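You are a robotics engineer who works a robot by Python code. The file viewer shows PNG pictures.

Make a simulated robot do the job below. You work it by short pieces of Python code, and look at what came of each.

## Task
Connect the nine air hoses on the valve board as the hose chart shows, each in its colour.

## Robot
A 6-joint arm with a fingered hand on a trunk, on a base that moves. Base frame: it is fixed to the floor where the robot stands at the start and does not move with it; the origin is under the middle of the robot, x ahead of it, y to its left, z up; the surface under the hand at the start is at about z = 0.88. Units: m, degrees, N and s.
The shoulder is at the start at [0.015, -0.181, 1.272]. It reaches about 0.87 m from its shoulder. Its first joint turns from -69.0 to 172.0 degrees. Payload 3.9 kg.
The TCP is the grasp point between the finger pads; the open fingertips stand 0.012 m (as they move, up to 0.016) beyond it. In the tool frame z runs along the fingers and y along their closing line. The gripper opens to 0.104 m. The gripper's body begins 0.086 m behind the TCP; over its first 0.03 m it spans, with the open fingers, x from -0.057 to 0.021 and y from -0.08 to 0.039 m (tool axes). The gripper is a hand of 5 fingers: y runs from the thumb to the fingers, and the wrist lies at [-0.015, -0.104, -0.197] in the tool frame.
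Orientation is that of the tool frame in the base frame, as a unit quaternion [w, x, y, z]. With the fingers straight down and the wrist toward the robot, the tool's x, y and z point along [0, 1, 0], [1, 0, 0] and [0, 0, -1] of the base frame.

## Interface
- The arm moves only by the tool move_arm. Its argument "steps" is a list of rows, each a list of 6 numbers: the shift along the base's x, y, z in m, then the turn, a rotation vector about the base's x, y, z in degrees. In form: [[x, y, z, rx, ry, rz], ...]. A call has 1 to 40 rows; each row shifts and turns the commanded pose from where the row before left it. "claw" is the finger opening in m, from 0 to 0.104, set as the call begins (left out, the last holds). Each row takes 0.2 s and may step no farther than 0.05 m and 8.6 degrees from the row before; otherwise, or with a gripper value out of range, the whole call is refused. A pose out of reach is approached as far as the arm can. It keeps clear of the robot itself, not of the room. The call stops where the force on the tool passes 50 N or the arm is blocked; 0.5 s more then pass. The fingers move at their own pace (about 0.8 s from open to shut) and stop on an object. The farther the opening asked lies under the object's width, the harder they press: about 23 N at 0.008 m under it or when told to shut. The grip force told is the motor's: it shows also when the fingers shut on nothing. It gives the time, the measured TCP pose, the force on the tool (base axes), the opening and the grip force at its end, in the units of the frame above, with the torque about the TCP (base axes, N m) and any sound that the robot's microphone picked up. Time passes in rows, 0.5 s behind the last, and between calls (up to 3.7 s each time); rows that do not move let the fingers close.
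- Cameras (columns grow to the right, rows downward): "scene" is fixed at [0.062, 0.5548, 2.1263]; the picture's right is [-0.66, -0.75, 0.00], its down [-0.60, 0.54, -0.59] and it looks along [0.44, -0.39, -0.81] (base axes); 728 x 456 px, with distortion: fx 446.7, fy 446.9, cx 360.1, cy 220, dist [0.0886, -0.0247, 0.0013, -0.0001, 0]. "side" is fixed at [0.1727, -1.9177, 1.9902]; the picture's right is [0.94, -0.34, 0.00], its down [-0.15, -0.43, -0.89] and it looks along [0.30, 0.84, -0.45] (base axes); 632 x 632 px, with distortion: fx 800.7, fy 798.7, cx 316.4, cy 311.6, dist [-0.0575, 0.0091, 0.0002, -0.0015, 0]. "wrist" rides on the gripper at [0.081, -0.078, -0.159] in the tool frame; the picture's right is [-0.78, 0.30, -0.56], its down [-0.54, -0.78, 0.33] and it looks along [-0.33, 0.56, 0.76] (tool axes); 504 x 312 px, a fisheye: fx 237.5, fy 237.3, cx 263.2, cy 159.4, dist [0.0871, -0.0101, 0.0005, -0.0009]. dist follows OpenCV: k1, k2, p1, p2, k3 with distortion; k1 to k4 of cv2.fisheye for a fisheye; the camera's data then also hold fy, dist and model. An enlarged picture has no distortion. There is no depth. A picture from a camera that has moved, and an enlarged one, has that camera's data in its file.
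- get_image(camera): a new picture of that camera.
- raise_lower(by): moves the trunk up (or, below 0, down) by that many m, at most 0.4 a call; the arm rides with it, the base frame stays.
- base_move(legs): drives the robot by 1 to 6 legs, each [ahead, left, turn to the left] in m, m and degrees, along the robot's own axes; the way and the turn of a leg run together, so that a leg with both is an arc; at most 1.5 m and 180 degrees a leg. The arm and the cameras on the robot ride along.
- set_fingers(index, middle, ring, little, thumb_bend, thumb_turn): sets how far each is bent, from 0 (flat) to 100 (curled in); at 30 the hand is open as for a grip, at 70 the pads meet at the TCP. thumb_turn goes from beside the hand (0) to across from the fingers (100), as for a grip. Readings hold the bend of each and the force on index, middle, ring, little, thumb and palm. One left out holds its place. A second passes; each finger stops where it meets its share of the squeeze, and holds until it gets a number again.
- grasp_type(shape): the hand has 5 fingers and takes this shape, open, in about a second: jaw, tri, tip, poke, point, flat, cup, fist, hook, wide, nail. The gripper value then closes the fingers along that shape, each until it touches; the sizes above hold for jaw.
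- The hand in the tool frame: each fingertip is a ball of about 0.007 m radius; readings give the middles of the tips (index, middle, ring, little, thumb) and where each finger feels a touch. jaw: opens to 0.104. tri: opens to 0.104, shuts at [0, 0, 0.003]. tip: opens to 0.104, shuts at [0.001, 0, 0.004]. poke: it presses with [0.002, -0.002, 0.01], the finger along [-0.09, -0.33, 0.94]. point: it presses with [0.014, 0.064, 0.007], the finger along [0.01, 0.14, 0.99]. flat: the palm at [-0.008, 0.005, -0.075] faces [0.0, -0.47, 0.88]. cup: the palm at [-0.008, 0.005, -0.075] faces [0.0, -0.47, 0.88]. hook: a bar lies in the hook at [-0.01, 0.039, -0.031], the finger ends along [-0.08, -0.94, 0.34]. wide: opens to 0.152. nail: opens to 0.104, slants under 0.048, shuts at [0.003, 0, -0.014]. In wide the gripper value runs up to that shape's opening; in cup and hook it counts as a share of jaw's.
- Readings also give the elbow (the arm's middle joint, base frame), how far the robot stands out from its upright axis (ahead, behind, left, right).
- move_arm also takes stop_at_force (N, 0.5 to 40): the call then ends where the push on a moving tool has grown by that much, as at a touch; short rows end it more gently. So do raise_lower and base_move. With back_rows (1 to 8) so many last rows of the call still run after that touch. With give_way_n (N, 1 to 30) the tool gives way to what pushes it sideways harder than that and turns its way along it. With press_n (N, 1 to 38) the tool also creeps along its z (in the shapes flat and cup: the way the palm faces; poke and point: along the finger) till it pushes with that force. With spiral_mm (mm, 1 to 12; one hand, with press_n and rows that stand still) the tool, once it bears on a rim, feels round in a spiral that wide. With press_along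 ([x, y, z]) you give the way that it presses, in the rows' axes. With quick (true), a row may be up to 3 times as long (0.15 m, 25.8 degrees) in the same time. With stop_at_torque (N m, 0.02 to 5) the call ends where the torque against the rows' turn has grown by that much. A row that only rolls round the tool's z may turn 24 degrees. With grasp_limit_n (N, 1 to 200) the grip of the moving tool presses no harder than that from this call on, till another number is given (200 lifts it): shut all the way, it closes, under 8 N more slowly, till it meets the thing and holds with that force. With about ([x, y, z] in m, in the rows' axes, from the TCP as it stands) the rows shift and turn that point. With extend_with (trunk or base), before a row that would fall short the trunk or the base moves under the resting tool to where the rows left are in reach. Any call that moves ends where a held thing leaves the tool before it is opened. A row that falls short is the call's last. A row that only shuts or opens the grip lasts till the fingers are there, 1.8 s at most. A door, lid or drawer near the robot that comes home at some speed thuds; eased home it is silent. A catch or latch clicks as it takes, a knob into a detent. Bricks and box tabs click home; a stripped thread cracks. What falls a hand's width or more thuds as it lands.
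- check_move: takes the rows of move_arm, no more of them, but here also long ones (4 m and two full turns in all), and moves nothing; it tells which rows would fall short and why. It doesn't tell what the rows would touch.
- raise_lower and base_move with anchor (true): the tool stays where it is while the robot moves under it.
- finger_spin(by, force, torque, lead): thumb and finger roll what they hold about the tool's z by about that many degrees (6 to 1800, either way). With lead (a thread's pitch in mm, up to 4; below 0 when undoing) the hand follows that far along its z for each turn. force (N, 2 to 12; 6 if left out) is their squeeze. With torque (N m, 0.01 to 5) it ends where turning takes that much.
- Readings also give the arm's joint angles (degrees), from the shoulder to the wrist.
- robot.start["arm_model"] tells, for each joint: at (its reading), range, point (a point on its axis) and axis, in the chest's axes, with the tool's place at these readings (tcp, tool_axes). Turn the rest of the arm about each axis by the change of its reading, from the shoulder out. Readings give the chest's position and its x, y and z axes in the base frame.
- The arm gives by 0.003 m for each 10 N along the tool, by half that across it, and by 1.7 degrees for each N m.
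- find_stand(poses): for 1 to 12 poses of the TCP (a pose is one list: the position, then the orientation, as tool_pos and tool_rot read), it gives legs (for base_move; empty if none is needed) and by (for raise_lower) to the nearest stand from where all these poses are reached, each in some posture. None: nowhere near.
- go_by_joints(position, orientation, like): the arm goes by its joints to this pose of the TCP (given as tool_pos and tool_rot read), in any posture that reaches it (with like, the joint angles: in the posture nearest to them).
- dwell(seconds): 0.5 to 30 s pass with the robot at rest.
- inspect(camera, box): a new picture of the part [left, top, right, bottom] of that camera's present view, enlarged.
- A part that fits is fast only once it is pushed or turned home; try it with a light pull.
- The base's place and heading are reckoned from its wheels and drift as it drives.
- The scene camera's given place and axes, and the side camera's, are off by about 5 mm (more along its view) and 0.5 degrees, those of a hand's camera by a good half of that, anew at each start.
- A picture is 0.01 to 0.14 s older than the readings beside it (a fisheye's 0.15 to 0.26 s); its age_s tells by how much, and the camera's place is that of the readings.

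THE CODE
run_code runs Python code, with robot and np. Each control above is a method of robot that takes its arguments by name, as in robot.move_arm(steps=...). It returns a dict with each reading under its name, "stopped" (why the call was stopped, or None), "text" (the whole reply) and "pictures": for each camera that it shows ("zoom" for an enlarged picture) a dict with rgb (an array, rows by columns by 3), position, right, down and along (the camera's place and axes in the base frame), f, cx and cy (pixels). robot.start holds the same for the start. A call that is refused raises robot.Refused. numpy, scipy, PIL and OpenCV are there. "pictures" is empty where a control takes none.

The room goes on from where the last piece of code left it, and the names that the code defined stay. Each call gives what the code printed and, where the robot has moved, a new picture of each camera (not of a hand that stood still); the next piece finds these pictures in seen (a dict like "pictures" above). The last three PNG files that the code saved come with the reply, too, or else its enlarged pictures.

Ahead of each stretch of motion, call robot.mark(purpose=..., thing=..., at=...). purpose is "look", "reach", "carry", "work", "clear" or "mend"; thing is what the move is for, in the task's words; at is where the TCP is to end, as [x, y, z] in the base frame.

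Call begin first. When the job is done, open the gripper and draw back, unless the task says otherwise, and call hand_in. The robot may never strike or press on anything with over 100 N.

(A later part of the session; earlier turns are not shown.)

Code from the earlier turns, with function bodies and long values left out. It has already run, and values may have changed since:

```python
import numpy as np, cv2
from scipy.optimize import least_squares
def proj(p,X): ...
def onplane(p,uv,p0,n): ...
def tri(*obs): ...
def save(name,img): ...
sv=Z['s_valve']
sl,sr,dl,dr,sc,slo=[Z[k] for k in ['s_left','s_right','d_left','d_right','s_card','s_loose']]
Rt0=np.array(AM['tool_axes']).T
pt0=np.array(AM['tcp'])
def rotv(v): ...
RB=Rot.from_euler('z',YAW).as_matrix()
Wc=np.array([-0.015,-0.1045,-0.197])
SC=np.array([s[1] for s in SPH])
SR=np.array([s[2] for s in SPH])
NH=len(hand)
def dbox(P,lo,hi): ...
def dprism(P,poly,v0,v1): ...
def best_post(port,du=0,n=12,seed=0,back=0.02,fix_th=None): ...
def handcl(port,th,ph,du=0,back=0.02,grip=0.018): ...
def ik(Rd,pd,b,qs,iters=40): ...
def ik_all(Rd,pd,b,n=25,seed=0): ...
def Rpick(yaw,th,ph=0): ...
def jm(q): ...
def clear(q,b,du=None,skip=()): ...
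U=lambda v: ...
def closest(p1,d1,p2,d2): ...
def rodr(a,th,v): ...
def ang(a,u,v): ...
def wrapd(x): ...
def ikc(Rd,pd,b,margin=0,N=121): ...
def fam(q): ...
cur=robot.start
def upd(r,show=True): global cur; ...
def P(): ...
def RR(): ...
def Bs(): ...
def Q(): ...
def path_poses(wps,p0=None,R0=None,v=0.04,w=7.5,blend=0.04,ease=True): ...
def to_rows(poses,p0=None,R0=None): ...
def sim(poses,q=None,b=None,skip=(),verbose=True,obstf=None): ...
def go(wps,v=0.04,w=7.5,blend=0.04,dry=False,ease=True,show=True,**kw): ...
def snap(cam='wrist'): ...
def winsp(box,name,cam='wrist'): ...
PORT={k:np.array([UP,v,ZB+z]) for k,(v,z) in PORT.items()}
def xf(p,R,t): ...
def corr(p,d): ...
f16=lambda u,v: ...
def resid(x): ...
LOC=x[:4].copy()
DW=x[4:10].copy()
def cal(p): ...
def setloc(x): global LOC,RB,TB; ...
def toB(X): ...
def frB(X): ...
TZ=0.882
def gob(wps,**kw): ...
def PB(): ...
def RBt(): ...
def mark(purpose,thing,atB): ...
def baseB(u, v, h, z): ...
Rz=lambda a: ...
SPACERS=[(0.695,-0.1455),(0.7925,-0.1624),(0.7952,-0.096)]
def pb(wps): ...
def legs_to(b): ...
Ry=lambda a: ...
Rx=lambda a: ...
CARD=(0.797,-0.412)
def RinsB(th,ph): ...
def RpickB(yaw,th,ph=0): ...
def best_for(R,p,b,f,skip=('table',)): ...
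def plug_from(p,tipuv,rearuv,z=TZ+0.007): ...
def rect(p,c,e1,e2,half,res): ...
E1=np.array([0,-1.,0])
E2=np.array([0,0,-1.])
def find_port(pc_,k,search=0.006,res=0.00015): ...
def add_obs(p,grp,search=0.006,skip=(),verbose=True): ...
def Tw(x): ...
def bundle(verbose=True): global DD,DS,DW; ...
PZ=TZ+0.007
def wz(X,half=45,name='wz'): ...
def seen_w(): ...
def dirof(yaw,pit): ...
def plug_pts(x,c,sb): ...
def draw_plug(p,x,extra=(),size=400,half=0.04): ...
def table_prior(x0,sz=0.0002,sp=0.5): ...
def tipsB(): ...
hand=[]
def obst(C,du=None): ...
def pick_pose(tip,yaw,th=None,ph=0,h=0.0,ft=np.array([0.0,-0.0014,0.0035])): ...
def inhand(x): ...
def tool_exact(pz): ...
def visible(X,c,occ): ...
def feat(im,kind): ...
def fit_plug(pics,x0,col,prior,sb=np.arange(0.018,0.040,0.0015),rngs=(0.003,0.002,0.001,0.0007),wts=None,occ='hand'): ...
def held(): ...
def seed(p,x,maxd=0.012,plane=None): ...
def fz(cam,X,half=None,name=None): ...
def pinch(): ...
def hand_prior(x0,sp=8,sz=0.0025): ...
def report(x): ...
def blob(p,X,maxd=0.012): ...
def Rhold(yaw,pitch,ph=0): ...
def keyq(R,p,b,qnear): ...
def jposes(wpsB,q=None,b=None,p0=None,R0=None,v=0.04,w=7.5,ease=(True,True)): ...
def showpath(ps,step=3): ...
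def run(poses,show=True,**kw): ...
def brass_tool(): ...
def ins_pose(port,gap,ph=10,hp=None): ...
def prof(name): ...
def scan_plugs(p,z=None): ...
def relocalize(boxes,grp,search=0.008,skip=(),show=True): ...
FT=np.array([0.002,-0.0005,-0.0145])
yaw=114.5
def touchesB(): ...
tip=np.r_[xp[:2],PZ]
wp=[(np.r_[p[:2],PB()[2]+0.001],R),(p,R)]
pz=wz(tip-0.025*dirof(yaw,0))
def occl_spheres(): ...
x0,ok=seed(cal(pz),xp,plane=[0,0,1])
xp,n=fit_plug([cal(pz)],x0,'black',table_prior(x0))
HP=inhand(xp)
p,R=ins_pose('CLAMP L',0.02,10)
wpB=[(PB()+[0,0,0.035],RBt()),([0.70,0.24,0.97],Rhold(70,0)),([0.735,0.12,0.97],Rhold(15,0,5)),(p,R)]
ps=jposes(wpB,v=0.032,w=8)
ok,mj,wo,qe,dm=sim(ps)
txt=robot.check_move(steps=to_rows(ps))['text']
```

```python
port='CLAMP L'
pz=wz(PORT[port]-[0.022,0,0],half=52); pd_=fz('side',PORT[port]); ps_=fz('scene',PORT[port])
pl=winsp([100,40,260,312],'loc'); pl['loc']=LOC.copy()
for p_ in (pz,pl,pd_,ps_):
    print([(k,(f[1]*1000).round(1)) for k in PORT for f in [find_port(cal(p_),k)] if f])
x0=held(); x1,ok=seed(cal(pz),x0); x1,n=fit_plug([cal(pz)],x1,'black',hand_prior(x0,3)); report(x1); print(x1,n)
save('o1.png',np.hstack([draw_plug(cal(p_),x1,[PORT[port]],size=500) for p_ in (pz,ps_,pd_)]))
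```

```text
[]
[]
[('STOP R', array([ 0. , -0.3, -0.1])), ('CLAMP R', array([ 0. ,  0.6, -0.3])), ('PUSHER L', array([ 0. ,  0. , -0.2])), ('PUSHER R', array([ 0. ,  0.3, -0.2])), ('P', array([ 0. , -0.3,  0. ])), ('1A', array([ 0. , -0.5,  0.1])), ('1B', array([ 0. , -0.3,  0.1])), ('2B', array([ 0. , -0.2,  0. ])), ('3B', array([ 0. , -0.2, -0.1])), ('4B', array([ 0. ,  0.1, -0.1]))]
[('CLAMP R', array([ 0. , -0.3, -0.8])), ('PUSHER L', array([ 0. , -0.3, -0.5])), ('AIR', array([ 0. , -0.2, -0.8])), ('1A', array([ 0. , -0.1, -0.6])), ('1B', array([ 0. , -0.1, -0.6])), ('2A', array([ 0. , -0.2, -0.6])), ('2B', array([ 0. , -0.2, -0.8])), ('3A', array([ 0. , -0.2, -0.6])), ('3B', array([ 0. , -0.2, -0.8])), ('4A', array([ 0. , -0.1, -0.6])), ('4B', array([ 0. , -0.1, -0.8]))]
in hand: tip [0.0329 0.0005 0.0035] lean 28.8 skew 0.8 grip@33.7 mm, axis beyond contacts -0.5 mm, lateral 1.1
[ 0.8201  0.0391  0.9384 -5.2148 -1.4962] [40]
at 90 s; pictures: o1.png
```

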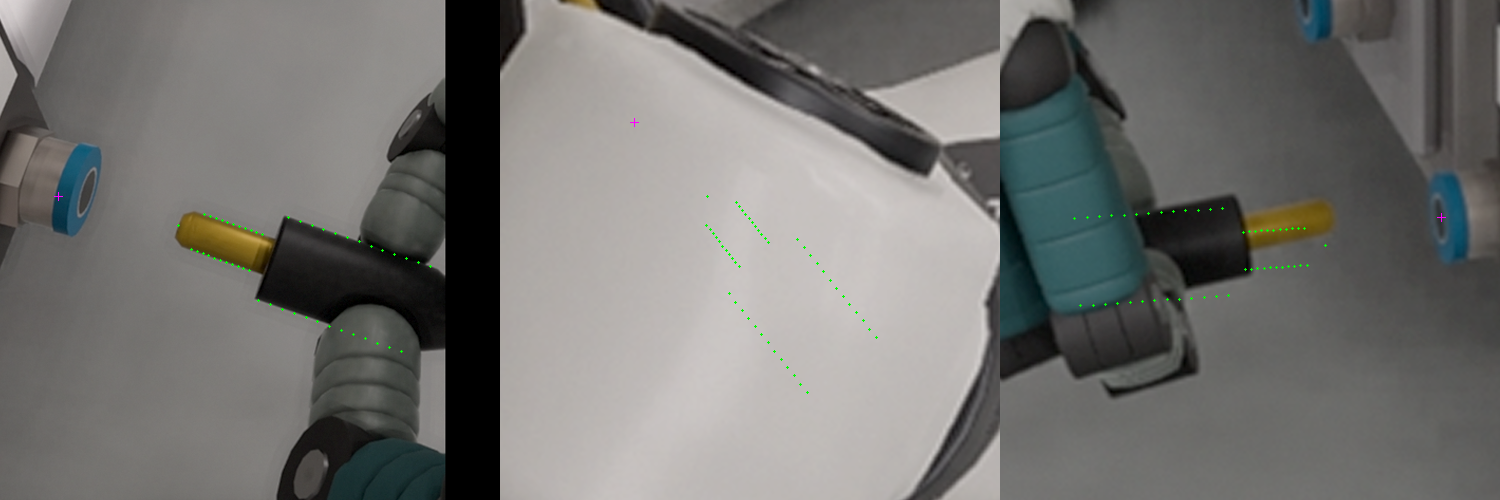

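```python
_an=np.linspace(0,2*np.pi,16,endpoint=False)
RING=np.array([r*(np.cos(a)*E1+np.sin(a)*E2) for r in (0.0047,0.0056,0.0065) for a in _an]); DISC=np.array([r*(np.cos(a)*E1+np.sin(a)*E2) for r in (0.0012,0.0024,0.0034) for a in _an])
def find_port(pc_,k,search=0.006):
    X=PORT[k]; uv0=proj(pc_,X); h,w=pc_['rgb'].shape[:2]
    if (X-pc_['position'])@pc_['along']<0.02 or not(0<uv0[0]<w and 0<uv0[1]<h): return None
    v=U(X-pc_['position'])
    if v[0]<0.12: return None
    im=pc_['rgb'].astype(np.float32); blue=cv2.GaussianBlur(np.clip((im[...,2]-im[...,0])/(im.sum(2)+30)*3,0,1.0),(0,0),0.6)
    ppm=pc_['f']/((X-pc_['position'])@pc_['along']); c=uv0.copy()
    for rad,stp in [(search*ppm,max(0.5,0.0003*ppm)),(1.5+0.0004*ppm,0.15)]:
        Xc=onplane(pc_,c,X,v); dr=proj(pc_,Xc+RING)-c; dd=proj(pc_,Xc+DISC)-c
        g=np.arange(-rad,rad+1e-6,stp); G=np.stack(np.meshgrid(g,g),-1).reshape(-1,1,2)+c
        f=lambda d:cv2.remap(blue,(G[...,0]+d[:,0]).astype(np.float32),(G[...,1]+d[:,1]).astype(np.float32),cv2.INTER_LINEAR)
        fr,fd=f(dr),f(dd); sc_=fr.mean(1)-fd.mean(1); i=sc_.argmax(); c=G[i,0]
    worst=fr[i].reshape(3,16).mean(0).min()
    if sc_[i]<0.25 or worst<0.2: return None
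    return c,onplane(pc_,c,X,v)-X,sc_[i]
def quickloc(pics,search=0.008,skip=(),syaw=0.25,verbose=True):
    "refit the robot's place (shift, little turn) from wrist pictures taken at this pose"
    ob=[]
    for p in pics:
        p['loc']=LOC.copy()
        for k in PORT:
            if k in skip: continue
            f=find_port(cal(p),k,search)
            if f: ob.append((p,k,f[0]))
    if not ob: print('no ports'); return ob
    p0=P(); pb0=PB(); L0=LOC.copy()
    def mk(x):
        L=L0.copy(); L[2]+=x[3]; t=pb0+x[:3]-Tw(L)[0]@p0; L[0],L[1],L[3]=t; return L
    def res(x):
        r=[]
        for p,k,uv in ob:
            pc_=xf(corr(p,DW),*Tw(mk(x))); dep=np.linalg.norm(PORT[k]-pc_['position'])
            r+=list((proj(pc_,PORT[k])-uv)/(0.5+0.0002*pc_['f']/dep+0.0012*pc_['f']))
        return np.r_[r,x[0]/0.006,x[1]/0.006,x[2]/0.0015,x[3]/syaw]
    s=least_squares(res,np.zeros(4),loss='soft_l1',x_scale=[0.001,0.001,0.001,0.2]); setloc(mk(s.x))
    for p in pics: p['loc']=LOC.copy()
    if verbose: print('loc shift',(s.x[:3]*1000).round(1),round(s.x[3],2),[(k,np.round(1000*np.linalg.norm(onplane(cal(p),uv,PORT[k],U(PORT[k]-cal(p)['position']))-PORT[k]),1)) for p,k,uv in ob])
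    return ob
ob=quickloc([pz,pl])
x0=held(); x1,ok=seed(cal(pz),x0); x1,n=fit_plug([cal(pz)],x1,'black',hand_prior(x0,3)); report(x1); print(x1,n)
c0=x1[:3]-0.0075*dirof(*x1[3:]); X,e=tri((cal(pz),blob(cal(pz),c0)[0]),(cal(pd_),blob(cal(pd_),c0)[0])); print('tri',X,e,c0)
x2=x1.copy(); x2[:3]+=X-c0; x2,n=fit_plug([cal(pz),cal(pd_)],x2,'black',hand_prior(x1,15),sb=[np.arange(0.018,0.040,0.0015),np.arange(0.018,0.026,0.001)],rngs=(0.002,0.001,0.0007)); report(x2); print(x2,n)
save('o1.png',np.hstack([draw_plug(cal(p_),x2,[PORT[port]],size=600) for p_ in (pz,pd_)]))
```

```text
loc shift [3.9 2.  0.1] 0.03 [('CLAMP L', np.float64(0.1)), ('PUSHER L', np.float64(0.0)), ('4A', np.float64(0.0)), ('4B', np.float64(0.1))]
in hand: tip [0.0329 0.0005 0.0035] lean 28.8 skew 0.8 grip@33.7 mm, axis beyond contacts -0.5 mm, lateral 1.1
[ 0.824   0.0411  0.9385 -5.1891 -1.4963] [40]
tri [0.8155 0.0426 0.9411] 0.0004593635675645231 [0.8166 0.0418 0.9387]
in hand: tip [ 0.0332 -0.001  -0.0002] lean 21.0 skew -2.9 grip@32.3 mm, axis beyond contacts 0.6 mm, lateral 1.6
[ 0.8226  0.0422  0.9421 -2.8899  6.8356] [35, 40]
at 90 s; pictures: o1.png
```

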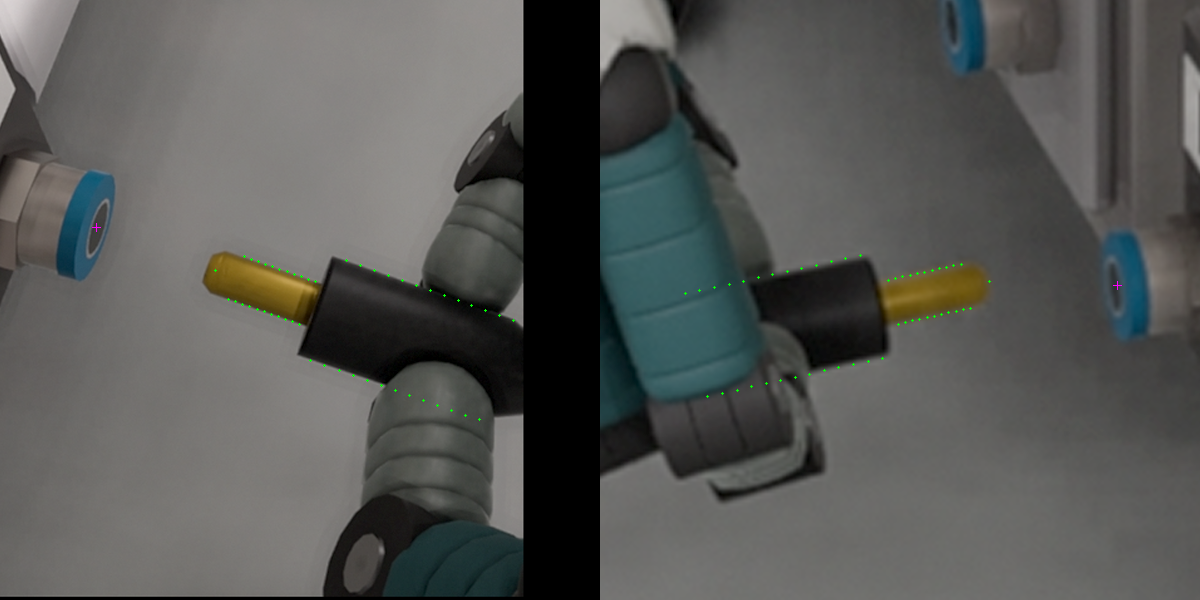

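```python
def align_pose(port,x,gap,frac=1.0):
    "tool pose that brings the measured plug x onto the port's axis"
    d=dirof(x[3],x[4]); ax=np.cross(d,[1,0,0]); dR=rotv(ax*frac); R=dR@RBt(); t,_=inhand(x)
    return PORT[port]-[gap,0,0]-R@t,R
def measure(port,col,side=True,scene=False,show=True,skip=(),loc=True):
    global HP,pz,pd_,ps_
    x0=held(); pz=wz(x0[:3]*0.7+0.3*PORT[port]-[0.008,0,0],half=50); pics=[pz]
    if loc:
        pl=winsp([90,30,250,312],'loc'); quickloc([pz,pl],skip=set(skip)|DONE); x0=held()
    x1,ok=seed(cal(pz),x0); x1,n=fit_plug([cal(pz)],x1,col,hand_prior(x0,3),rngs=(0.002,0.001))
    cp=[cal(pz)]; sb=[np.arange(0.018,0.040,0.0015)]; c0=x1[:3]-0.0075*dirof(*x1[3:]); bl=[(cp[0],blob(cp[0],c0))]
    if side: pd_=fz('side',PORT[port]-[0.01,0,0]); cp.append(cal(pd_)); sb.append(np.arange(0.018,0.026,0.001))
    if scene: ps_=fz('scene',PORT[port]-[0.01,0,0]); cp.append(cal(ps_)); sb.append(np.arange(0.018,0.026,0.001))
    x2=x1.copy()
    if len(cp)>1:
        bl=[(p_,blob(p_,c0,0.008)) for p_ in cp]; bl=[(p_,b_[0]) for p_,b_ in bl if b_ is not None]
        if len(bl)>1: X,e=tri(*bl); x2[:3]+=X-c0; print('tri',((X-c0)*1000).round(1),round(e*1000,1))
        x2,n=fit_plug(cp,x2,col,hand_prior(x1,10),sb=sb,rngs=(0.002,0.001,0.0007))
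    report(x2); print('tip-port mm',((x2[:3]-PORT[port])*1000).round(1),'yaw %.1f pitch %.1f'%(wrapd(x2[3]),x2[4]),n); HP=inhand(x2)
    if show: save('o1.png',np.hstack([draw_plug(p_,x2,[PORT[port]],size=500,half=0.035) for p_ in cp]))
    return x2
DONE=set()
x2[0]+=0.0007; HP=inhand(x2)
p,R=align_pose(port,x2,0.004,0.75)
mark('carry','black hose, first end to port CLAMP L',p+[0.02,0,0])
gob([(p,R)],v=0.006,w=2.5); print(PB()-p,cur['finger forces'])
x2=measure(port,'black')
```

```text
t 91.2 p [0.801, -0.0221, 0.9254] F [0.4, -0.4, -1.0] T [0.02, -0.01, -0.01] gap 0.0075 grip 4.3 q [38.8, 23.8, 0.0, 45.8, -15.2, -79.0, 120.1] | stop: None ['touch: [[0.0023, 0.0057, -0.0117], -, -, -, [0.002, -0.007, -0.0138]]', "joints allow a turn about the tool's z of: [20.0, -110.0]"]
[0.0012 0.0005 0.0009] [3.7, 0.0, 0.0, 0.0, 3.8, 0.1]
loc shift [-4.2 -0.1 -0.1] -0.0 [('PUSHER L', np.float64(0.0))]
tri [ 0.9 -0.2  0.6] 1.4
in hand: tip [ 0.0337 -0.0014  0.0006] lean 20.0 skew -3.7 grip@34.2 mm, axis beyond contacts 1.8 mm, lateral 1.5
tip-port mm [-6.8  0.7  0.4] yaw 0.1 pitch 2.9 [40, 32]
at 91 s; pictures: scene, wrist, side, o1.png
```

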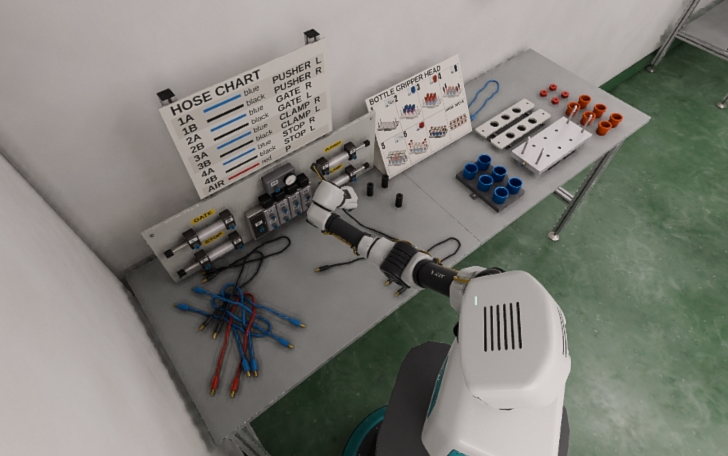

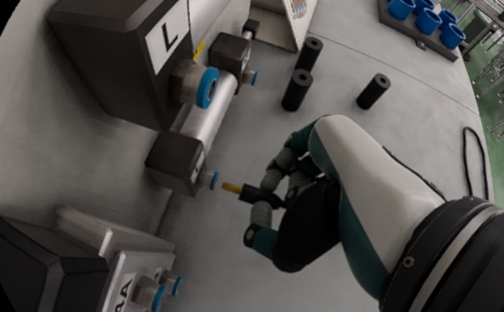

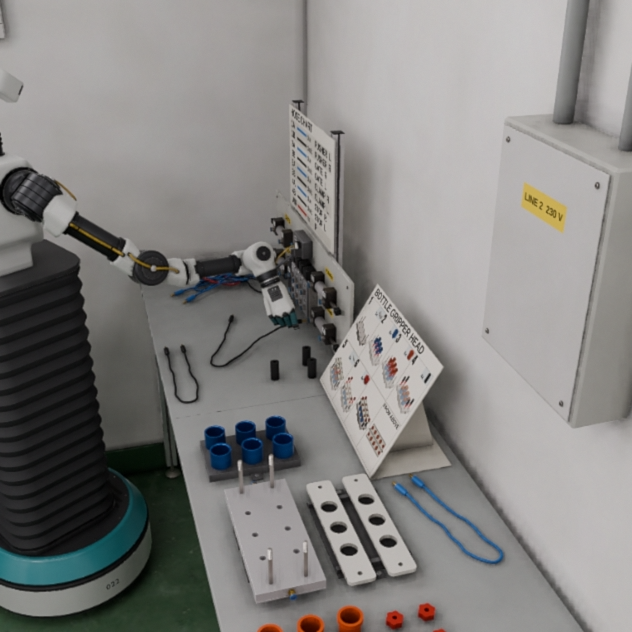

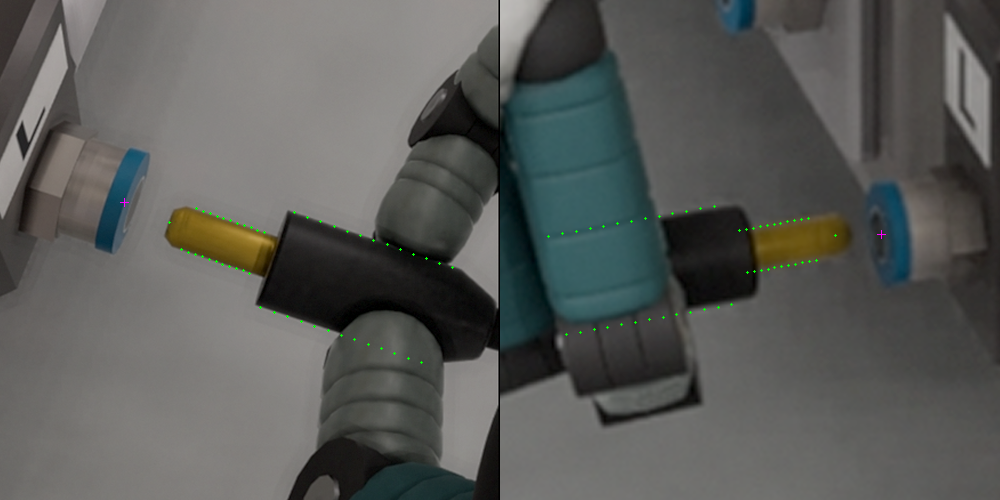

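```python
setloc(LOC+[0.003,0,0,0])
def rowsB(ds): return [[float(x) for x in np.r_[RB@np.array(d,float),0,0,0]] for d in ds]
mark('work','black hose pushed into CLAMP L',PB()+[0.02,0,0])
p_a=PB()
r=upd(robot.move_arm(steps=rowsB([[0.002,-0.0003,-0.0007]]+[[0.003,0,0]]*3),stop_at_force=4)); print((PB()-p_a)*1000,cur['finger forces'])
pz=wz(PORT[port]-[0.012,0,0],half=50); pd_=fz('side',PORT[port]-[0.01,0,0])
save('o1.png',np.hstack([draw_plug(cal(p_),held(),[PORT[port]],size=500,half=0.035) for p_ in (pz,pd_)]))
```

```text
t 92.5 p [0.8102, -0.023, 0.9249] F [-3.5, 0.1, -0.3] T [0.0, -0.04, 0.0] gap 0.0081 grip 8.9 q [42.6, 23.5, 0.0, 39.1, -16.6, -75.8, 120.4] | stop: None ['touch: [[0.0022, 0.0044, -0.0128], -, -, -, [0.0015, -0.0077, -0.013]]', "joints allow a turn about the tool's z of: [10.0, -110.0]"]
[ 9.2414 -0.216  -0.5   ] [4.5, 0.0, 0.1, 0.0, 4.3, 0.0]
at 92 s; pictures: scene, wrist, side, o1.png
```

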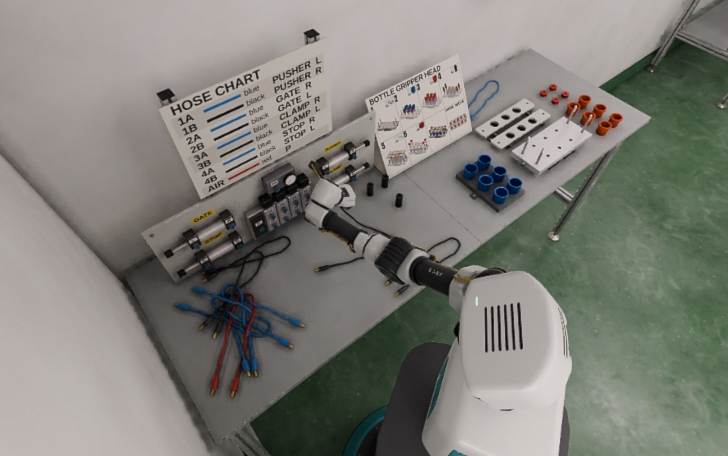

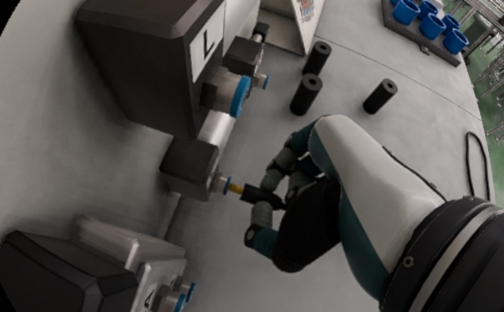

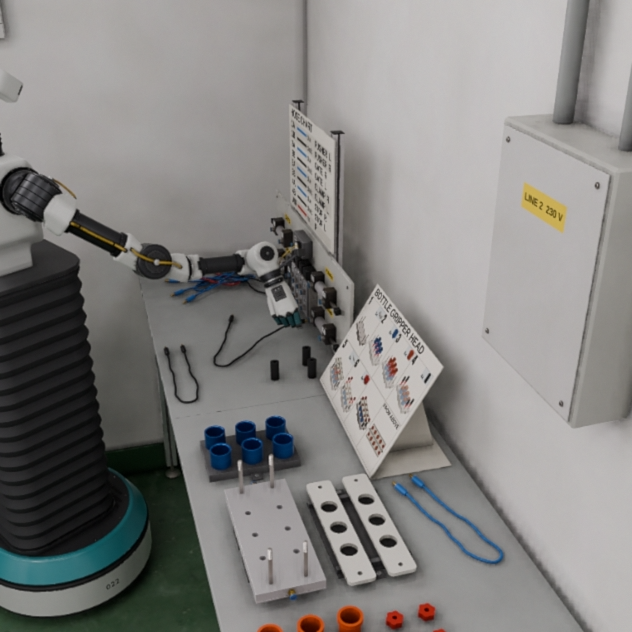

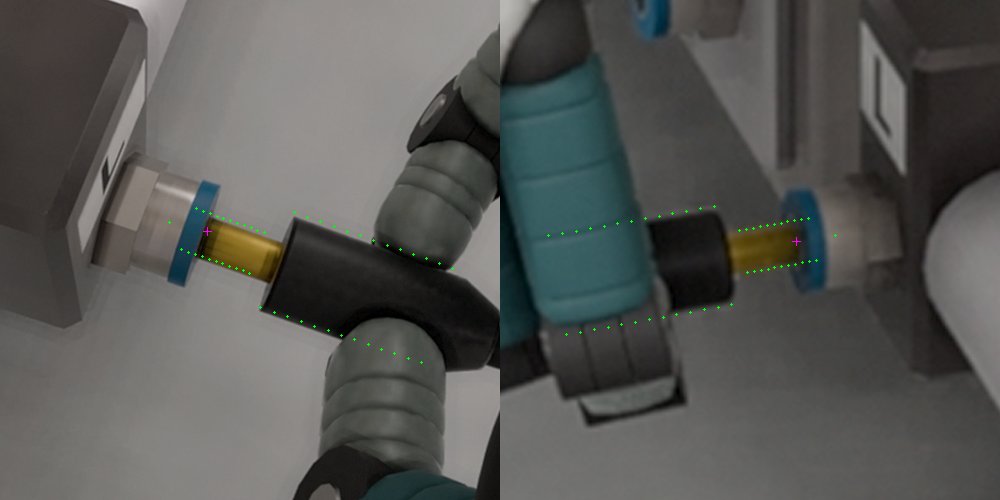

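```python
p_a=PB()
r=upd(robot.move_arm(steps=[[0]*6]+rowsB([[0.003,0,0]]*5),claw=0.0,grasp_limit_n=22,stop_at_force=14)); print((PB()-p_a)*1000,cur['finger forces'])
pz=wz(PORT[port]-[0.012,0,0],half=50); pd_=fz('side',PORT[port]-[0.01,0,0])
save('o1.png',np.hstack([draw_plug(cal(p_),held(),[PORT[port]],size=500,half=0.035) for p_ in (pz,pd_)]))
```

```text
t 94.4 p [0.8177, -0.0244, 0.9253] F [-7.8, 3.1, 1.2] T [-0.06, -0.1, 0.08] gap 0.0065 grip 21.6 q [46.4, 23.3, 0.0, 32.1, -18.1, -72.1, 120.7] | stop: stopped in row 6: the force on the tool changed by as much as was asked; the commanded pose now lies on the row's line, as far along as the tool got ['touch: [[0.0012, 0.0053, -0.0118], -, -, -, [0.0034, -0.0075, -0.0121]]', "joints allow a turn about the tool's z of: [0.0, -110.0]", "stopped in row 6: the force on the tool changed by as much as was asked; the commanded pose now lies on the row's line, as far along as the tool got"]
[ 7.5831 -0.8406  0.4   ] [21.2, 0.0, 0.0, 0.0, 23.7, 0.1]
at 94 s; pictures: scene, wrist, side, o1.png
```

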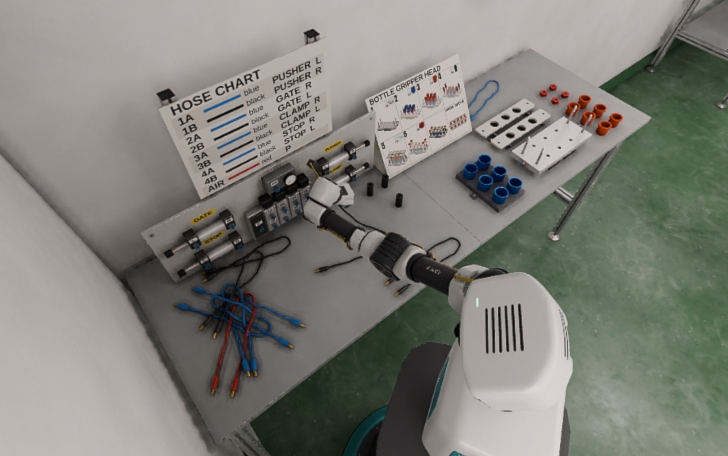

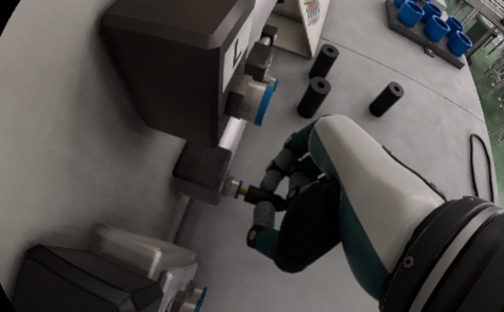

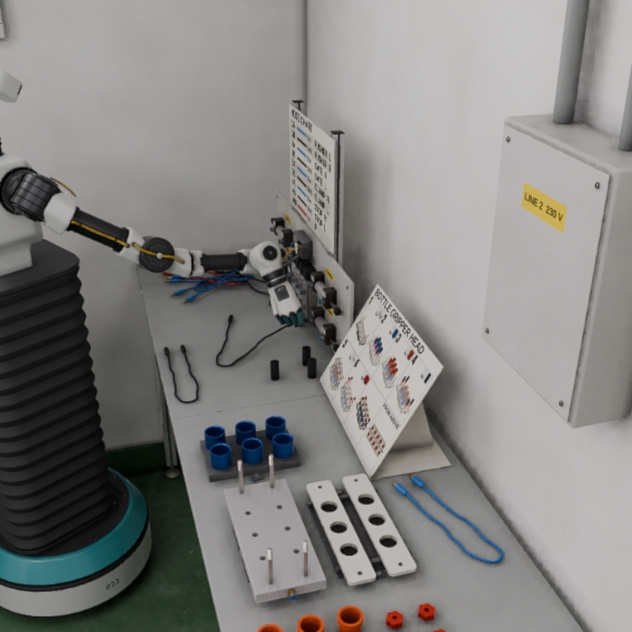

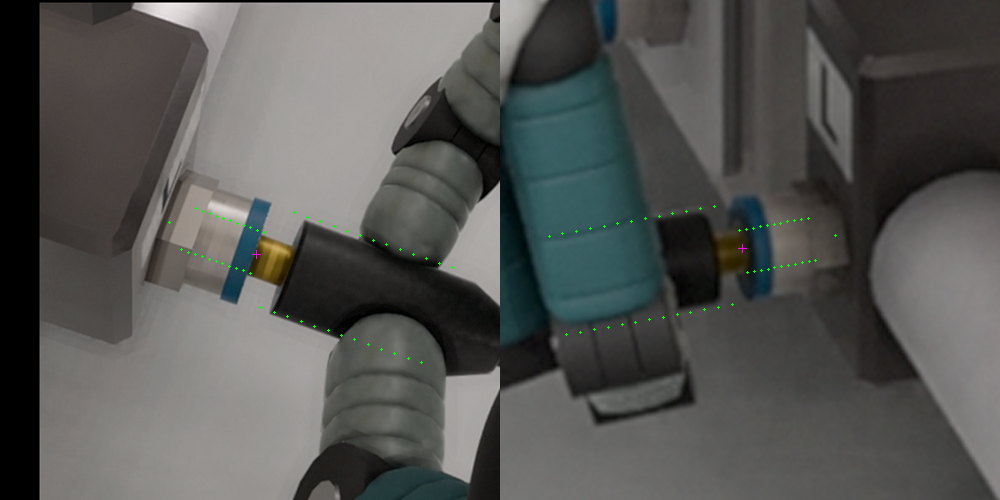

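```python
p_a=PB()
r=upd(robot.move_arm(steps=rowsB([[0.002,0.0005,0]]+[[0.002,0,0]]*5),stop_at_force=18)); print((PB()-p_a)*1000,cur['finger forces'])
pz=wz(PORT[port]-[0.012,0,0],half=50); pd_=fz('side',PORT[port]-[0.01,0,0])
save('o1.png',np.hstack([draw_plug(cal(p_),held(),[PORT[port]],size=500,half=0.035) for p_ in (pz,pd_)]))
```

```text
t 96.1 p [0.827, -0.0248, 0.9258] F [-20.8, 2.4, 4.3] T [-0.01, -0.2, -0.06] gap 0.0065 grip 22.1 q [54.5, 22.8, 0.0, 17.2, -21.7, -65.3, 122.6] | stop: None ['touch: [[0.0013, 0.0042, -0.0102], -, -, -, [0.0004, -0.0073, -0.0116]]', "joints allow a turn about the tool's z of: [0.0, -100.0]", 'heard: snap']
[9.3041 0.29   0.5   ] [22.3, 0.1, 0.0, 0.0, 24.1, 0.0]
at 96 s; pictures: scene, wrist, side, o1.png
```

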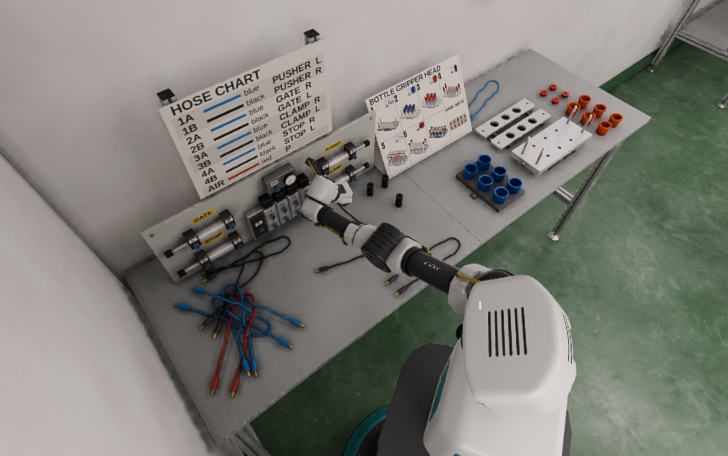

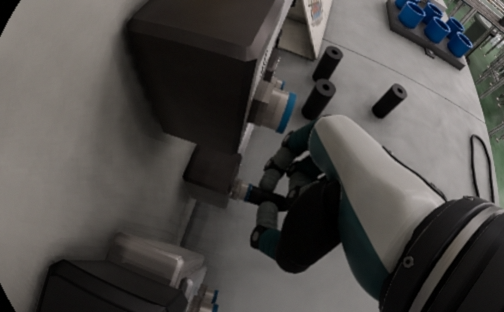

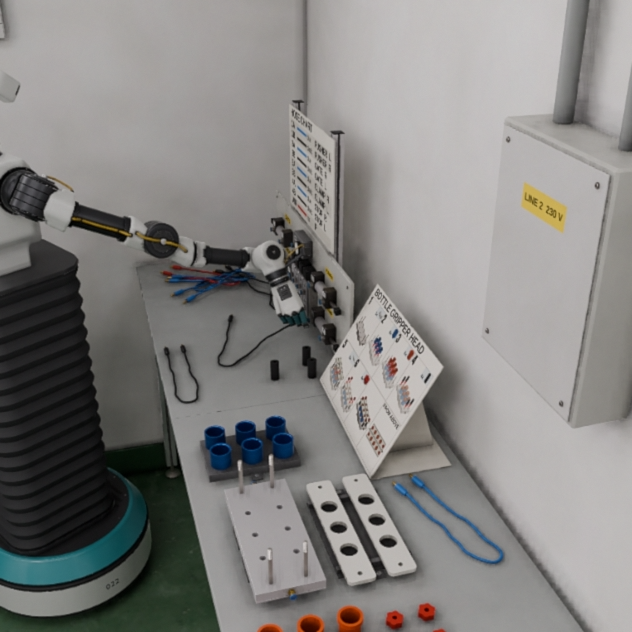

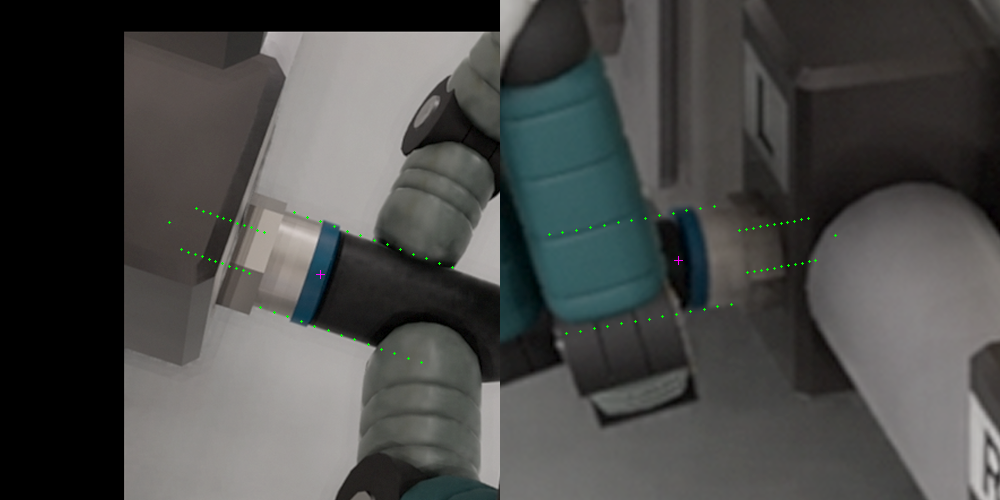

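```python
mark('work','light pull on the black hose in CLAMP L',PB()-[0.009,0,0])
p_a=PB()
r=upd(robot.move_arm(steps=rowsB([[-0.003,0,0]]*3)+[[0]*6]*2,grasp_limit_n=12)); print((PB()-p_a)*1000,cur['finger forces'])
pz=wz(PORT[port]-[0.012,0,0],half=50)
```

```text
t 97.4 p [0.8255, -0.0239, 0.9248] F [-0.7, -2.1, 0.5] T [0.04, 0.0, -0.04] gap 0.0066 grip 12.2 q [48.8, 23.0, 0.0, 28.3, -19.1, -70.6, 121.1] | stop: None ['mean force: [-3.73, -1.32, 0.6]', 'touch: [[0.0077, 0.0064, -0.0095], -, -, -, [0.0008, -0.0066, -0.0132]]', "joints allow a turn about the tool's z of: [0.0, -100.0]"]
[-1.5625  0.7864 -1.    ] [12.3, 0.0, 0.0, 0.1, 10.6, 0.1]
at 97 s; pictures: scene, wrist, side, 156_zoom.png
```

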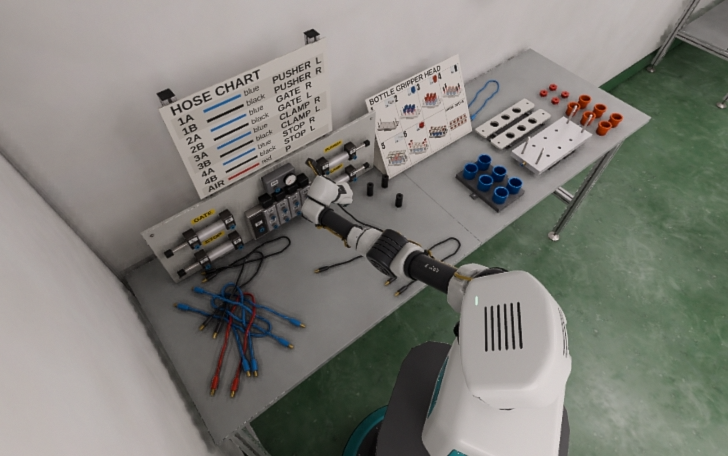

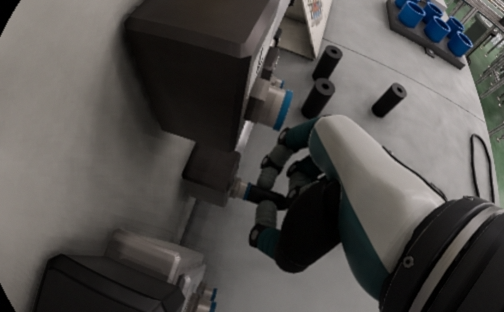

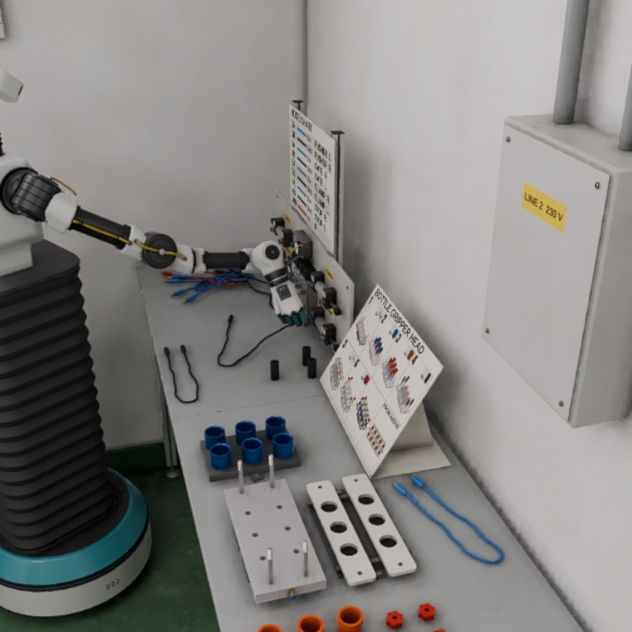

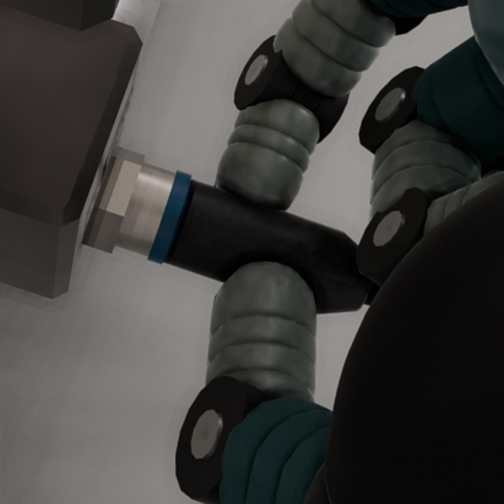

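```python
p_a=PB()
r=upd(robot.move_arm(steps=rowsB([[-0.002,0,0]]*2)+[[0]*6]*2)); print((PB()-p_a)*1000,cur['finger forces'])
pz=wz(PORT[port]-[0.012,0,0],half=50)
a=cal(fz('scene',[0.64,0.2,PZ],name='s_t')); FP=scan_plugs(a)
for f in FP: print(f)
```

```text
t 98.3 p [0.8226, -0.0221, 0.9256] F [5.4, -3.1, 0.9] T [0.01, 0.04, 0.04] gap 0.0065 grip 11.4 q [46.8, 23.2, 0.0, 32.1, -18.3, -72.2, 120.8] | stop: None ['mean force: [4.2, -2.5, 1.03]', 'touch: [[0.0062, 0.0063, -0.0097], -, -, -, [0.0035, -0.0072, -0.012]]', "joints allow a turn about the tool's z of: [10.0, -110.0]"]
[-3.0254  1.5802  0.8   ] [11.7, 0.0, 0.0, 0.0, 9.4, 0.1]
('black', array([  0.6353,  -0.034 ,   0.889 , 321.4739,  -0.0006]), 24, 0.67)
('black', array([  0.6472,   0.0957,   0.889 , 170.6743,  -0.0006]), 13, 0.5)
('black', array([ 0.6552,  0.2376,  0.889 , 70.6191,  0.0196]), 56, 0.72)
('black', array([  0.4781,   0.0937,   0.889 , 134.7099,  -0.0004]), 16, 0.09)
at 98 s; pictures: scene, wrist, side, 159_zoom.png, 160_zoom.png
```

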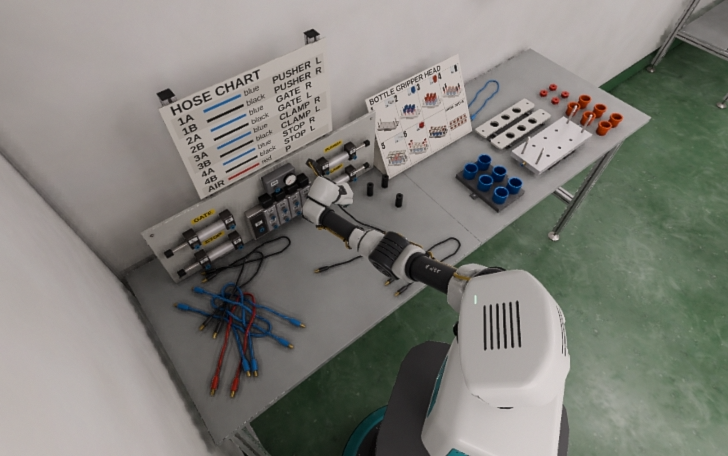

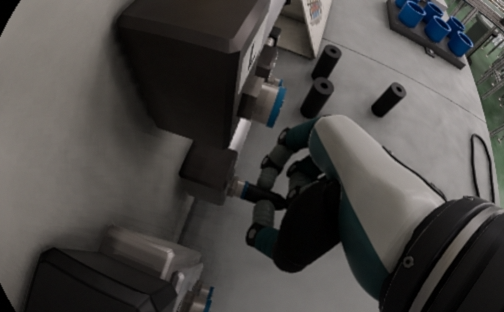

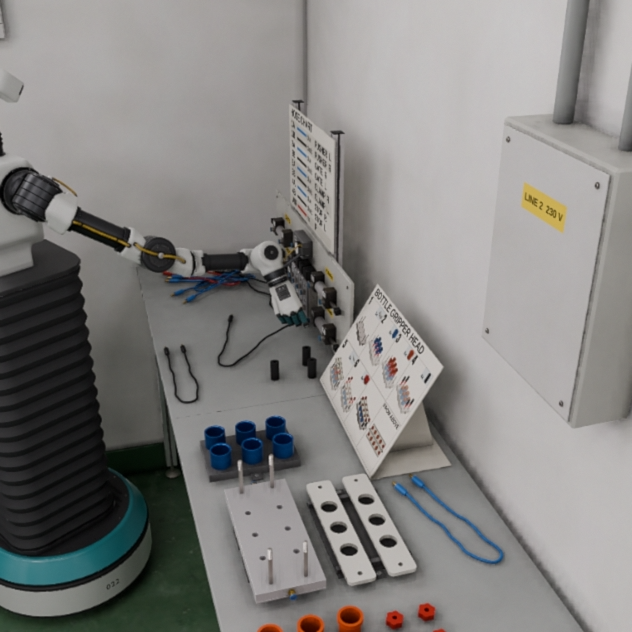

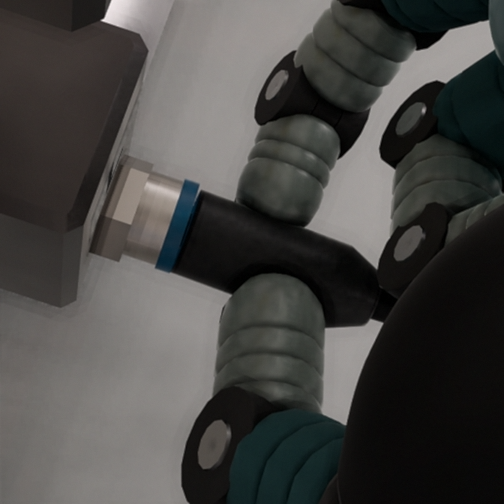

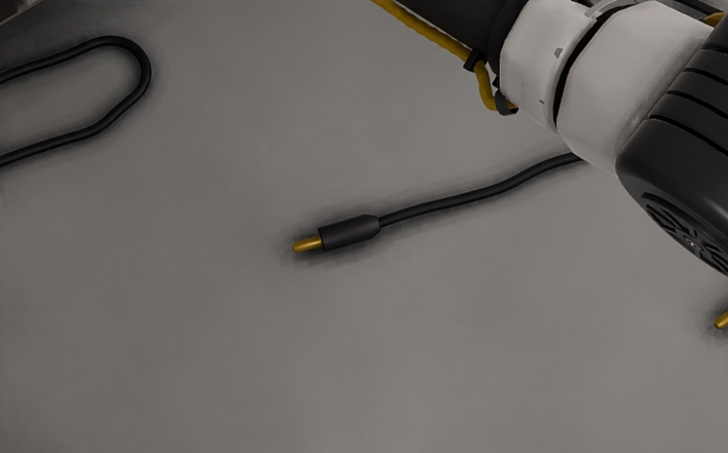

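```python
DONE.add('CLAMP L')
def front_view(p,u=0.856,res=0.0006,v0=0.62,v1=-0.2,z1=1.2,z0=0.88):
    vs=np.arange(v0,v1,-res); zs=np.arange(z1,z0,-res); V,Zz=np.meshgrid(vs,zs)
    uv=proj(p,np.c_[np.full(V.size,u),V.ravel(),Zz.ravel()]).reshape(V.shape+(2,)).astype(np.float32)
    im=cv2.remap(p['rgb'],uv[...,0],uv[...,1],cv2.INTER_CUBIC); im=(255*(im/255.)**0.7).astype(np.uint8).copy()
    for v in np.arange(-0.2,0.62,0.05):
        for z in np.arange(0.9,1.2,0.05): cv2.drawMarker(im,(int((v0-v)/res),int((z1-z)/res)),(255,255,0),cv2.MARKER_CROSS,7,1)
        cv2.putText(im,'%.2f'%v,(int((v0-v)/res)-14,10),0,0.35,(255,255,0),1)
    for z in np.arange(0.9,1.2,0.05): cv2.putText(im,'%.2f'%z,(2,int((z1-z)/res)),0,0.35,(255,255,0),1)
    return im
save('o1.png',front_view(cal(sv),res=0.0004,v0=0.42,v1=-0.02))
print('gauge',tri((cal(sv),(365,135)),(cal(dl),(207,258))))
```

```text
gauge (array([0.8427, 0.1719, 1.1099]), np.float64(0.0001909174117516949))
at 98 s; pictures: o1.png
```

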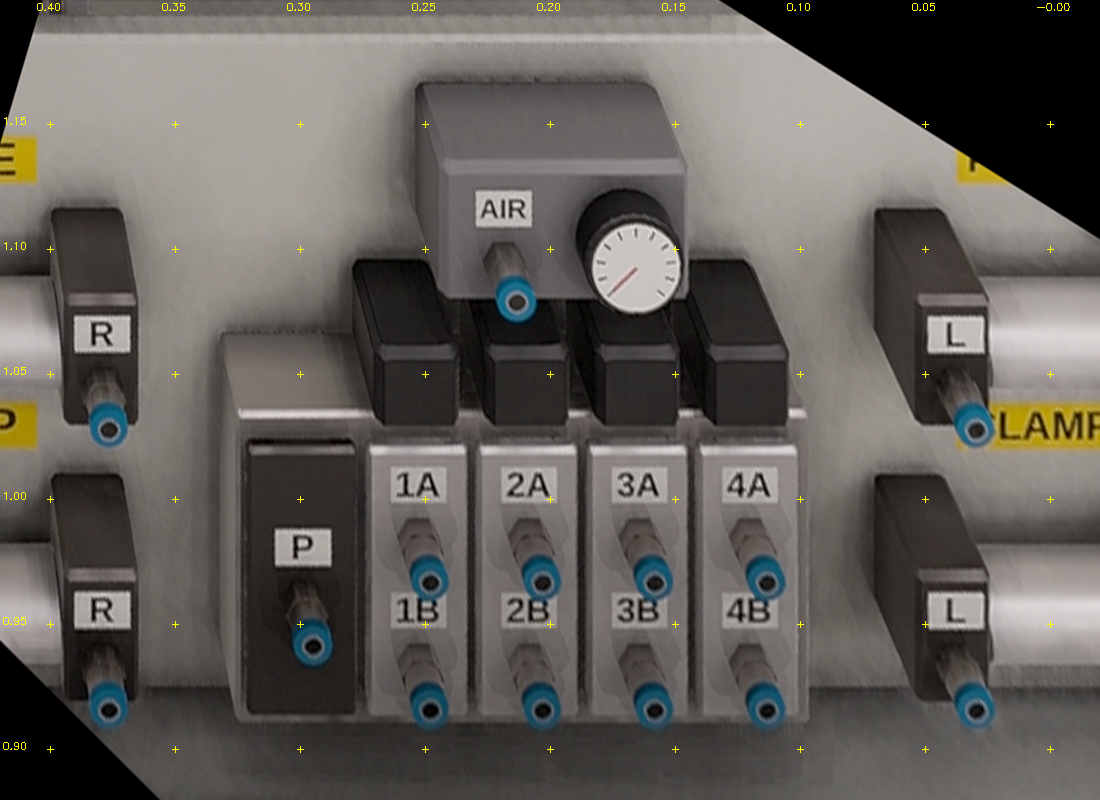

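```python
def dseg(Pp,a,b):
    a=np.array(a);e=np.array(b)-a; t=np.clip((Pp-a)@e/(e@e),0,1); return np.linalg.norm(Pp-a-t[:,None]*e,axis=1)
TARGET=None
def obst(C,du=None):
    Pp=toB(C)
    o={'board':dbox(Pp,[0.886,-0.189,0.88],[0.93,0.589,1.152]),'chart':dbox(Pp,[0.886,-0.02,1.15],[0.93,0.43,1.52]),
     'valve':np.minimum(dbox(Pp,[0.854,0.098,0.91],[0.9,0.326,1.035]),dbox(Pp,[0.856,0.105,1.03],[0.9,0.272,1.063])),
     'reg':np.minimum(dbox(Pp,[0.854,0.145,1.078],[0.9,0.246,1.137]),dbox(Pp,[0.842,0.152,1.09],[0.9,0.192,1.13])),
     'cyl':np.min([dbox(Pp,[0.854,v0,z-0.02],[0.9,v1,z+0.031]) for v0,v1 in [(-0.085,0.055),(0.365,0.505)] for z in (0.94,1.05)]+[dbox(Pp,[0.86,v0,z-0.005],[0.9,v1,z+0.02]) for v0,v1 in [(-0.165,0.0),(0.4,0.585)] for z in (0.94,1.05)],0),
     'ports':np.min([dseg(Pp,X+[0.005,0,0],X+[0.02,0,0])-0.008 for k,X in PORT.items() if k!=TARGET],0),
     'table':dbox(Pp,[0.408,-1.225,0.84],[1.01,0.70,TZ]),'wall':np.minimum(0.715-Pp[:,1],1.025-Pp[:,0]),
     'ebox':dbox(Pp,[0.92,-1.09,1.29],[1.03,-0.78,1.7]),
     'spacer':np.min([dbox(Pp,[u-0.011,v-0.011,0.88],[u+0.011,v+0.011,0.934]) for u,v in SPACERS],0),
     'cups':dbox(Pp,[0.44,-0.53,0.88],[0.657,-0.395,0.945]),'fixture':np.minimum(dbox(Pp,[0.44,-0.95,0.88],[0.62,-0.62,1.02]),dbox(Pp,[0.62,-0.95,0.88],[0.79,-0.61,0.915]))}
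    dn=[k for k in DONE if k!=TARGET]
    if dn: o['plugs']=np.min([dseg(Pp,PORT[k],PORT[k]-[0.028,0,0])-0.007 for k in dn],0)
    if CARD is not None:
        Pc=Pp-np.array([CARD[0]-0.525,CARD[1],0])
        o['card']=np.minimum(dprism(Pc,[(0.523,0.882),(0.528,0.882),(0.679,1.145),(0.675,1.147)],-0.211,0.211),dprism(Pc,[(0.528,0.882),(0.71,0.882),(0.64,1.08)],-0.13,0.13))
    return o
HC=np.array([h[0] for h in hand]+[Wc]); HR=np.array([h[1] for h in hand]+[0.046])
def hand_clear(port,ph,th=23,depth=0.011):
    global TARGET
    TARGET=port; R=RinsB(th,ph); out={}
    for dd in (depth,depth+0.02):
        p=PORT[port]-[dd,0,0]-R@np.array([0.002,0,-0.0125]); o=obst(frB(HC@R.T+p))
        for k,v in o.items():
            d=v-HR
            if d.min()<out.get(k,(9,))[0]: out[k]=(d.min(),int(d.argmin()))
    TARGET=None; k=min(out,key=lambda k:out[k][0]); return round(out[k][0]*1000),k,out[k][1]
ORDER=['3B','4B','STOP L','STOP R','4A','2B','GATE L','CLAMP R','3A','1B','PUSHER R','P','2A','GATE R','1A','PUSHER L','AIR']
keep=set(DONE)
for k in ORDER:
    print('%-9s'%k,' '.join('%d:%d%s%d'%(ph,c[0],c[1][:2],c[2]) for ph in (-30,-20,-10,0,10,20,30,40,50) for c in [hand_clear(k,ph)])); DONE.add(k)
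DONE=keep
```

```text
3B        -30:-3va28 -20:4po15 -10:4po15 0:-10re28 10:-12re28 20:-17re28 30:-16re28 40:6po17 50:8po17
4B        -30:-16pl14 -20:-8pl14 -10:-13po28 0:-12re28 10:-23re28 20:-11re28 30:15pl15 40:10pl16 50:7pl16
STOP L    -30:7wa29 -20:18cy18 -10:16cy28 0:18cy18 10:18cy18 20:18cy18 30:18cy18 40:18cy18 50:17cy28
STOP R    -30:-6cy28 -20:-4cy28 -10:-1cy28 0:15cy28 10:19cy15 20:19cy15 30:19cy15 40:19cy15 50:16po5
4A        -30:7po15 -20:-3re28 -10:-6re28 0:6po15 10:10po15 20:14po15 30:19va18 40:18va18 50:18va18
2B        -30:-20po28 -20:-3cy28 -10:4po15 0:6pl20 10:-2re28 20:-12re28 30:-15re28 40:-22re28 50:-5pl17
GATE L    -30:7wa29 -20:18cy18 -10:18cy18 0:18cy18 10:18cy18 20:18cy18 30:18cy18 40:18cy18 50:18cy18
CLAMP R   -30:-3va28 -20:-4cy28 -10:-1cy28 0:8sp24 10:4sp18 20:0sp18 30:-5sp23 40:-10sp23 50:-15sp23
3A        -30:7po15 -20:4po15 -10:4po15 0:6pl20 10:0pl20 20:-5pl20 30:-12pl17 40:-12pl17 50:-5pl17
1B        -30:-12cy28 -20:-12cy28 -10:-1cy28 0:6pl20 10:0pl20 20:-5pl20 30:-12pl17 40:-12pl17 50:-24re28
PUSHER R  -30:18cy18 -20:19cy18 -10:19cy15 0:19cy15 10:19cy15 20:19cy15 30:19cy15 40:19cy15 50:19cy15
P         -30:-12cy28 -20:1cy28 -10:10po17 0:7po17 10:6po17 20:9po17 30:11pl20 40:-1re28 50:-10re28
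2A        -30:0cy28 -20:4po15 -10:4po15 0:6pl20 10:0pl20 20:-5pl20 30:-12pl17 40:-12pl17 50:-5pl17
GATE R    -30:18cy18 -20:19cy18 -10:19cy15 0:19cy15 10:19cy15 20:19cy15 30:19cy15 40:19cy15 50:19cy15
1A        -30:0cy28 -20:8pl15 -10:11pl18 0:6pl20 10:0pl20 20:-5pl20 30:-12pl17 40:-12pl17 50:-5pl17
PUSHER L  -30:4re28 -20:18cy18 -10:18cy18 0:18cy18 10:18cy18 20:18cy18 30:18cy18 40:18cy18 50:18cy18
AIR       -30:11re18 -20:9re18 -10:7re18 0:7re18 10:6re18 20:6re18 30:6re18 40:6re18 50:7re18
at 98 s; pictures: none, as the robot has not moved
```

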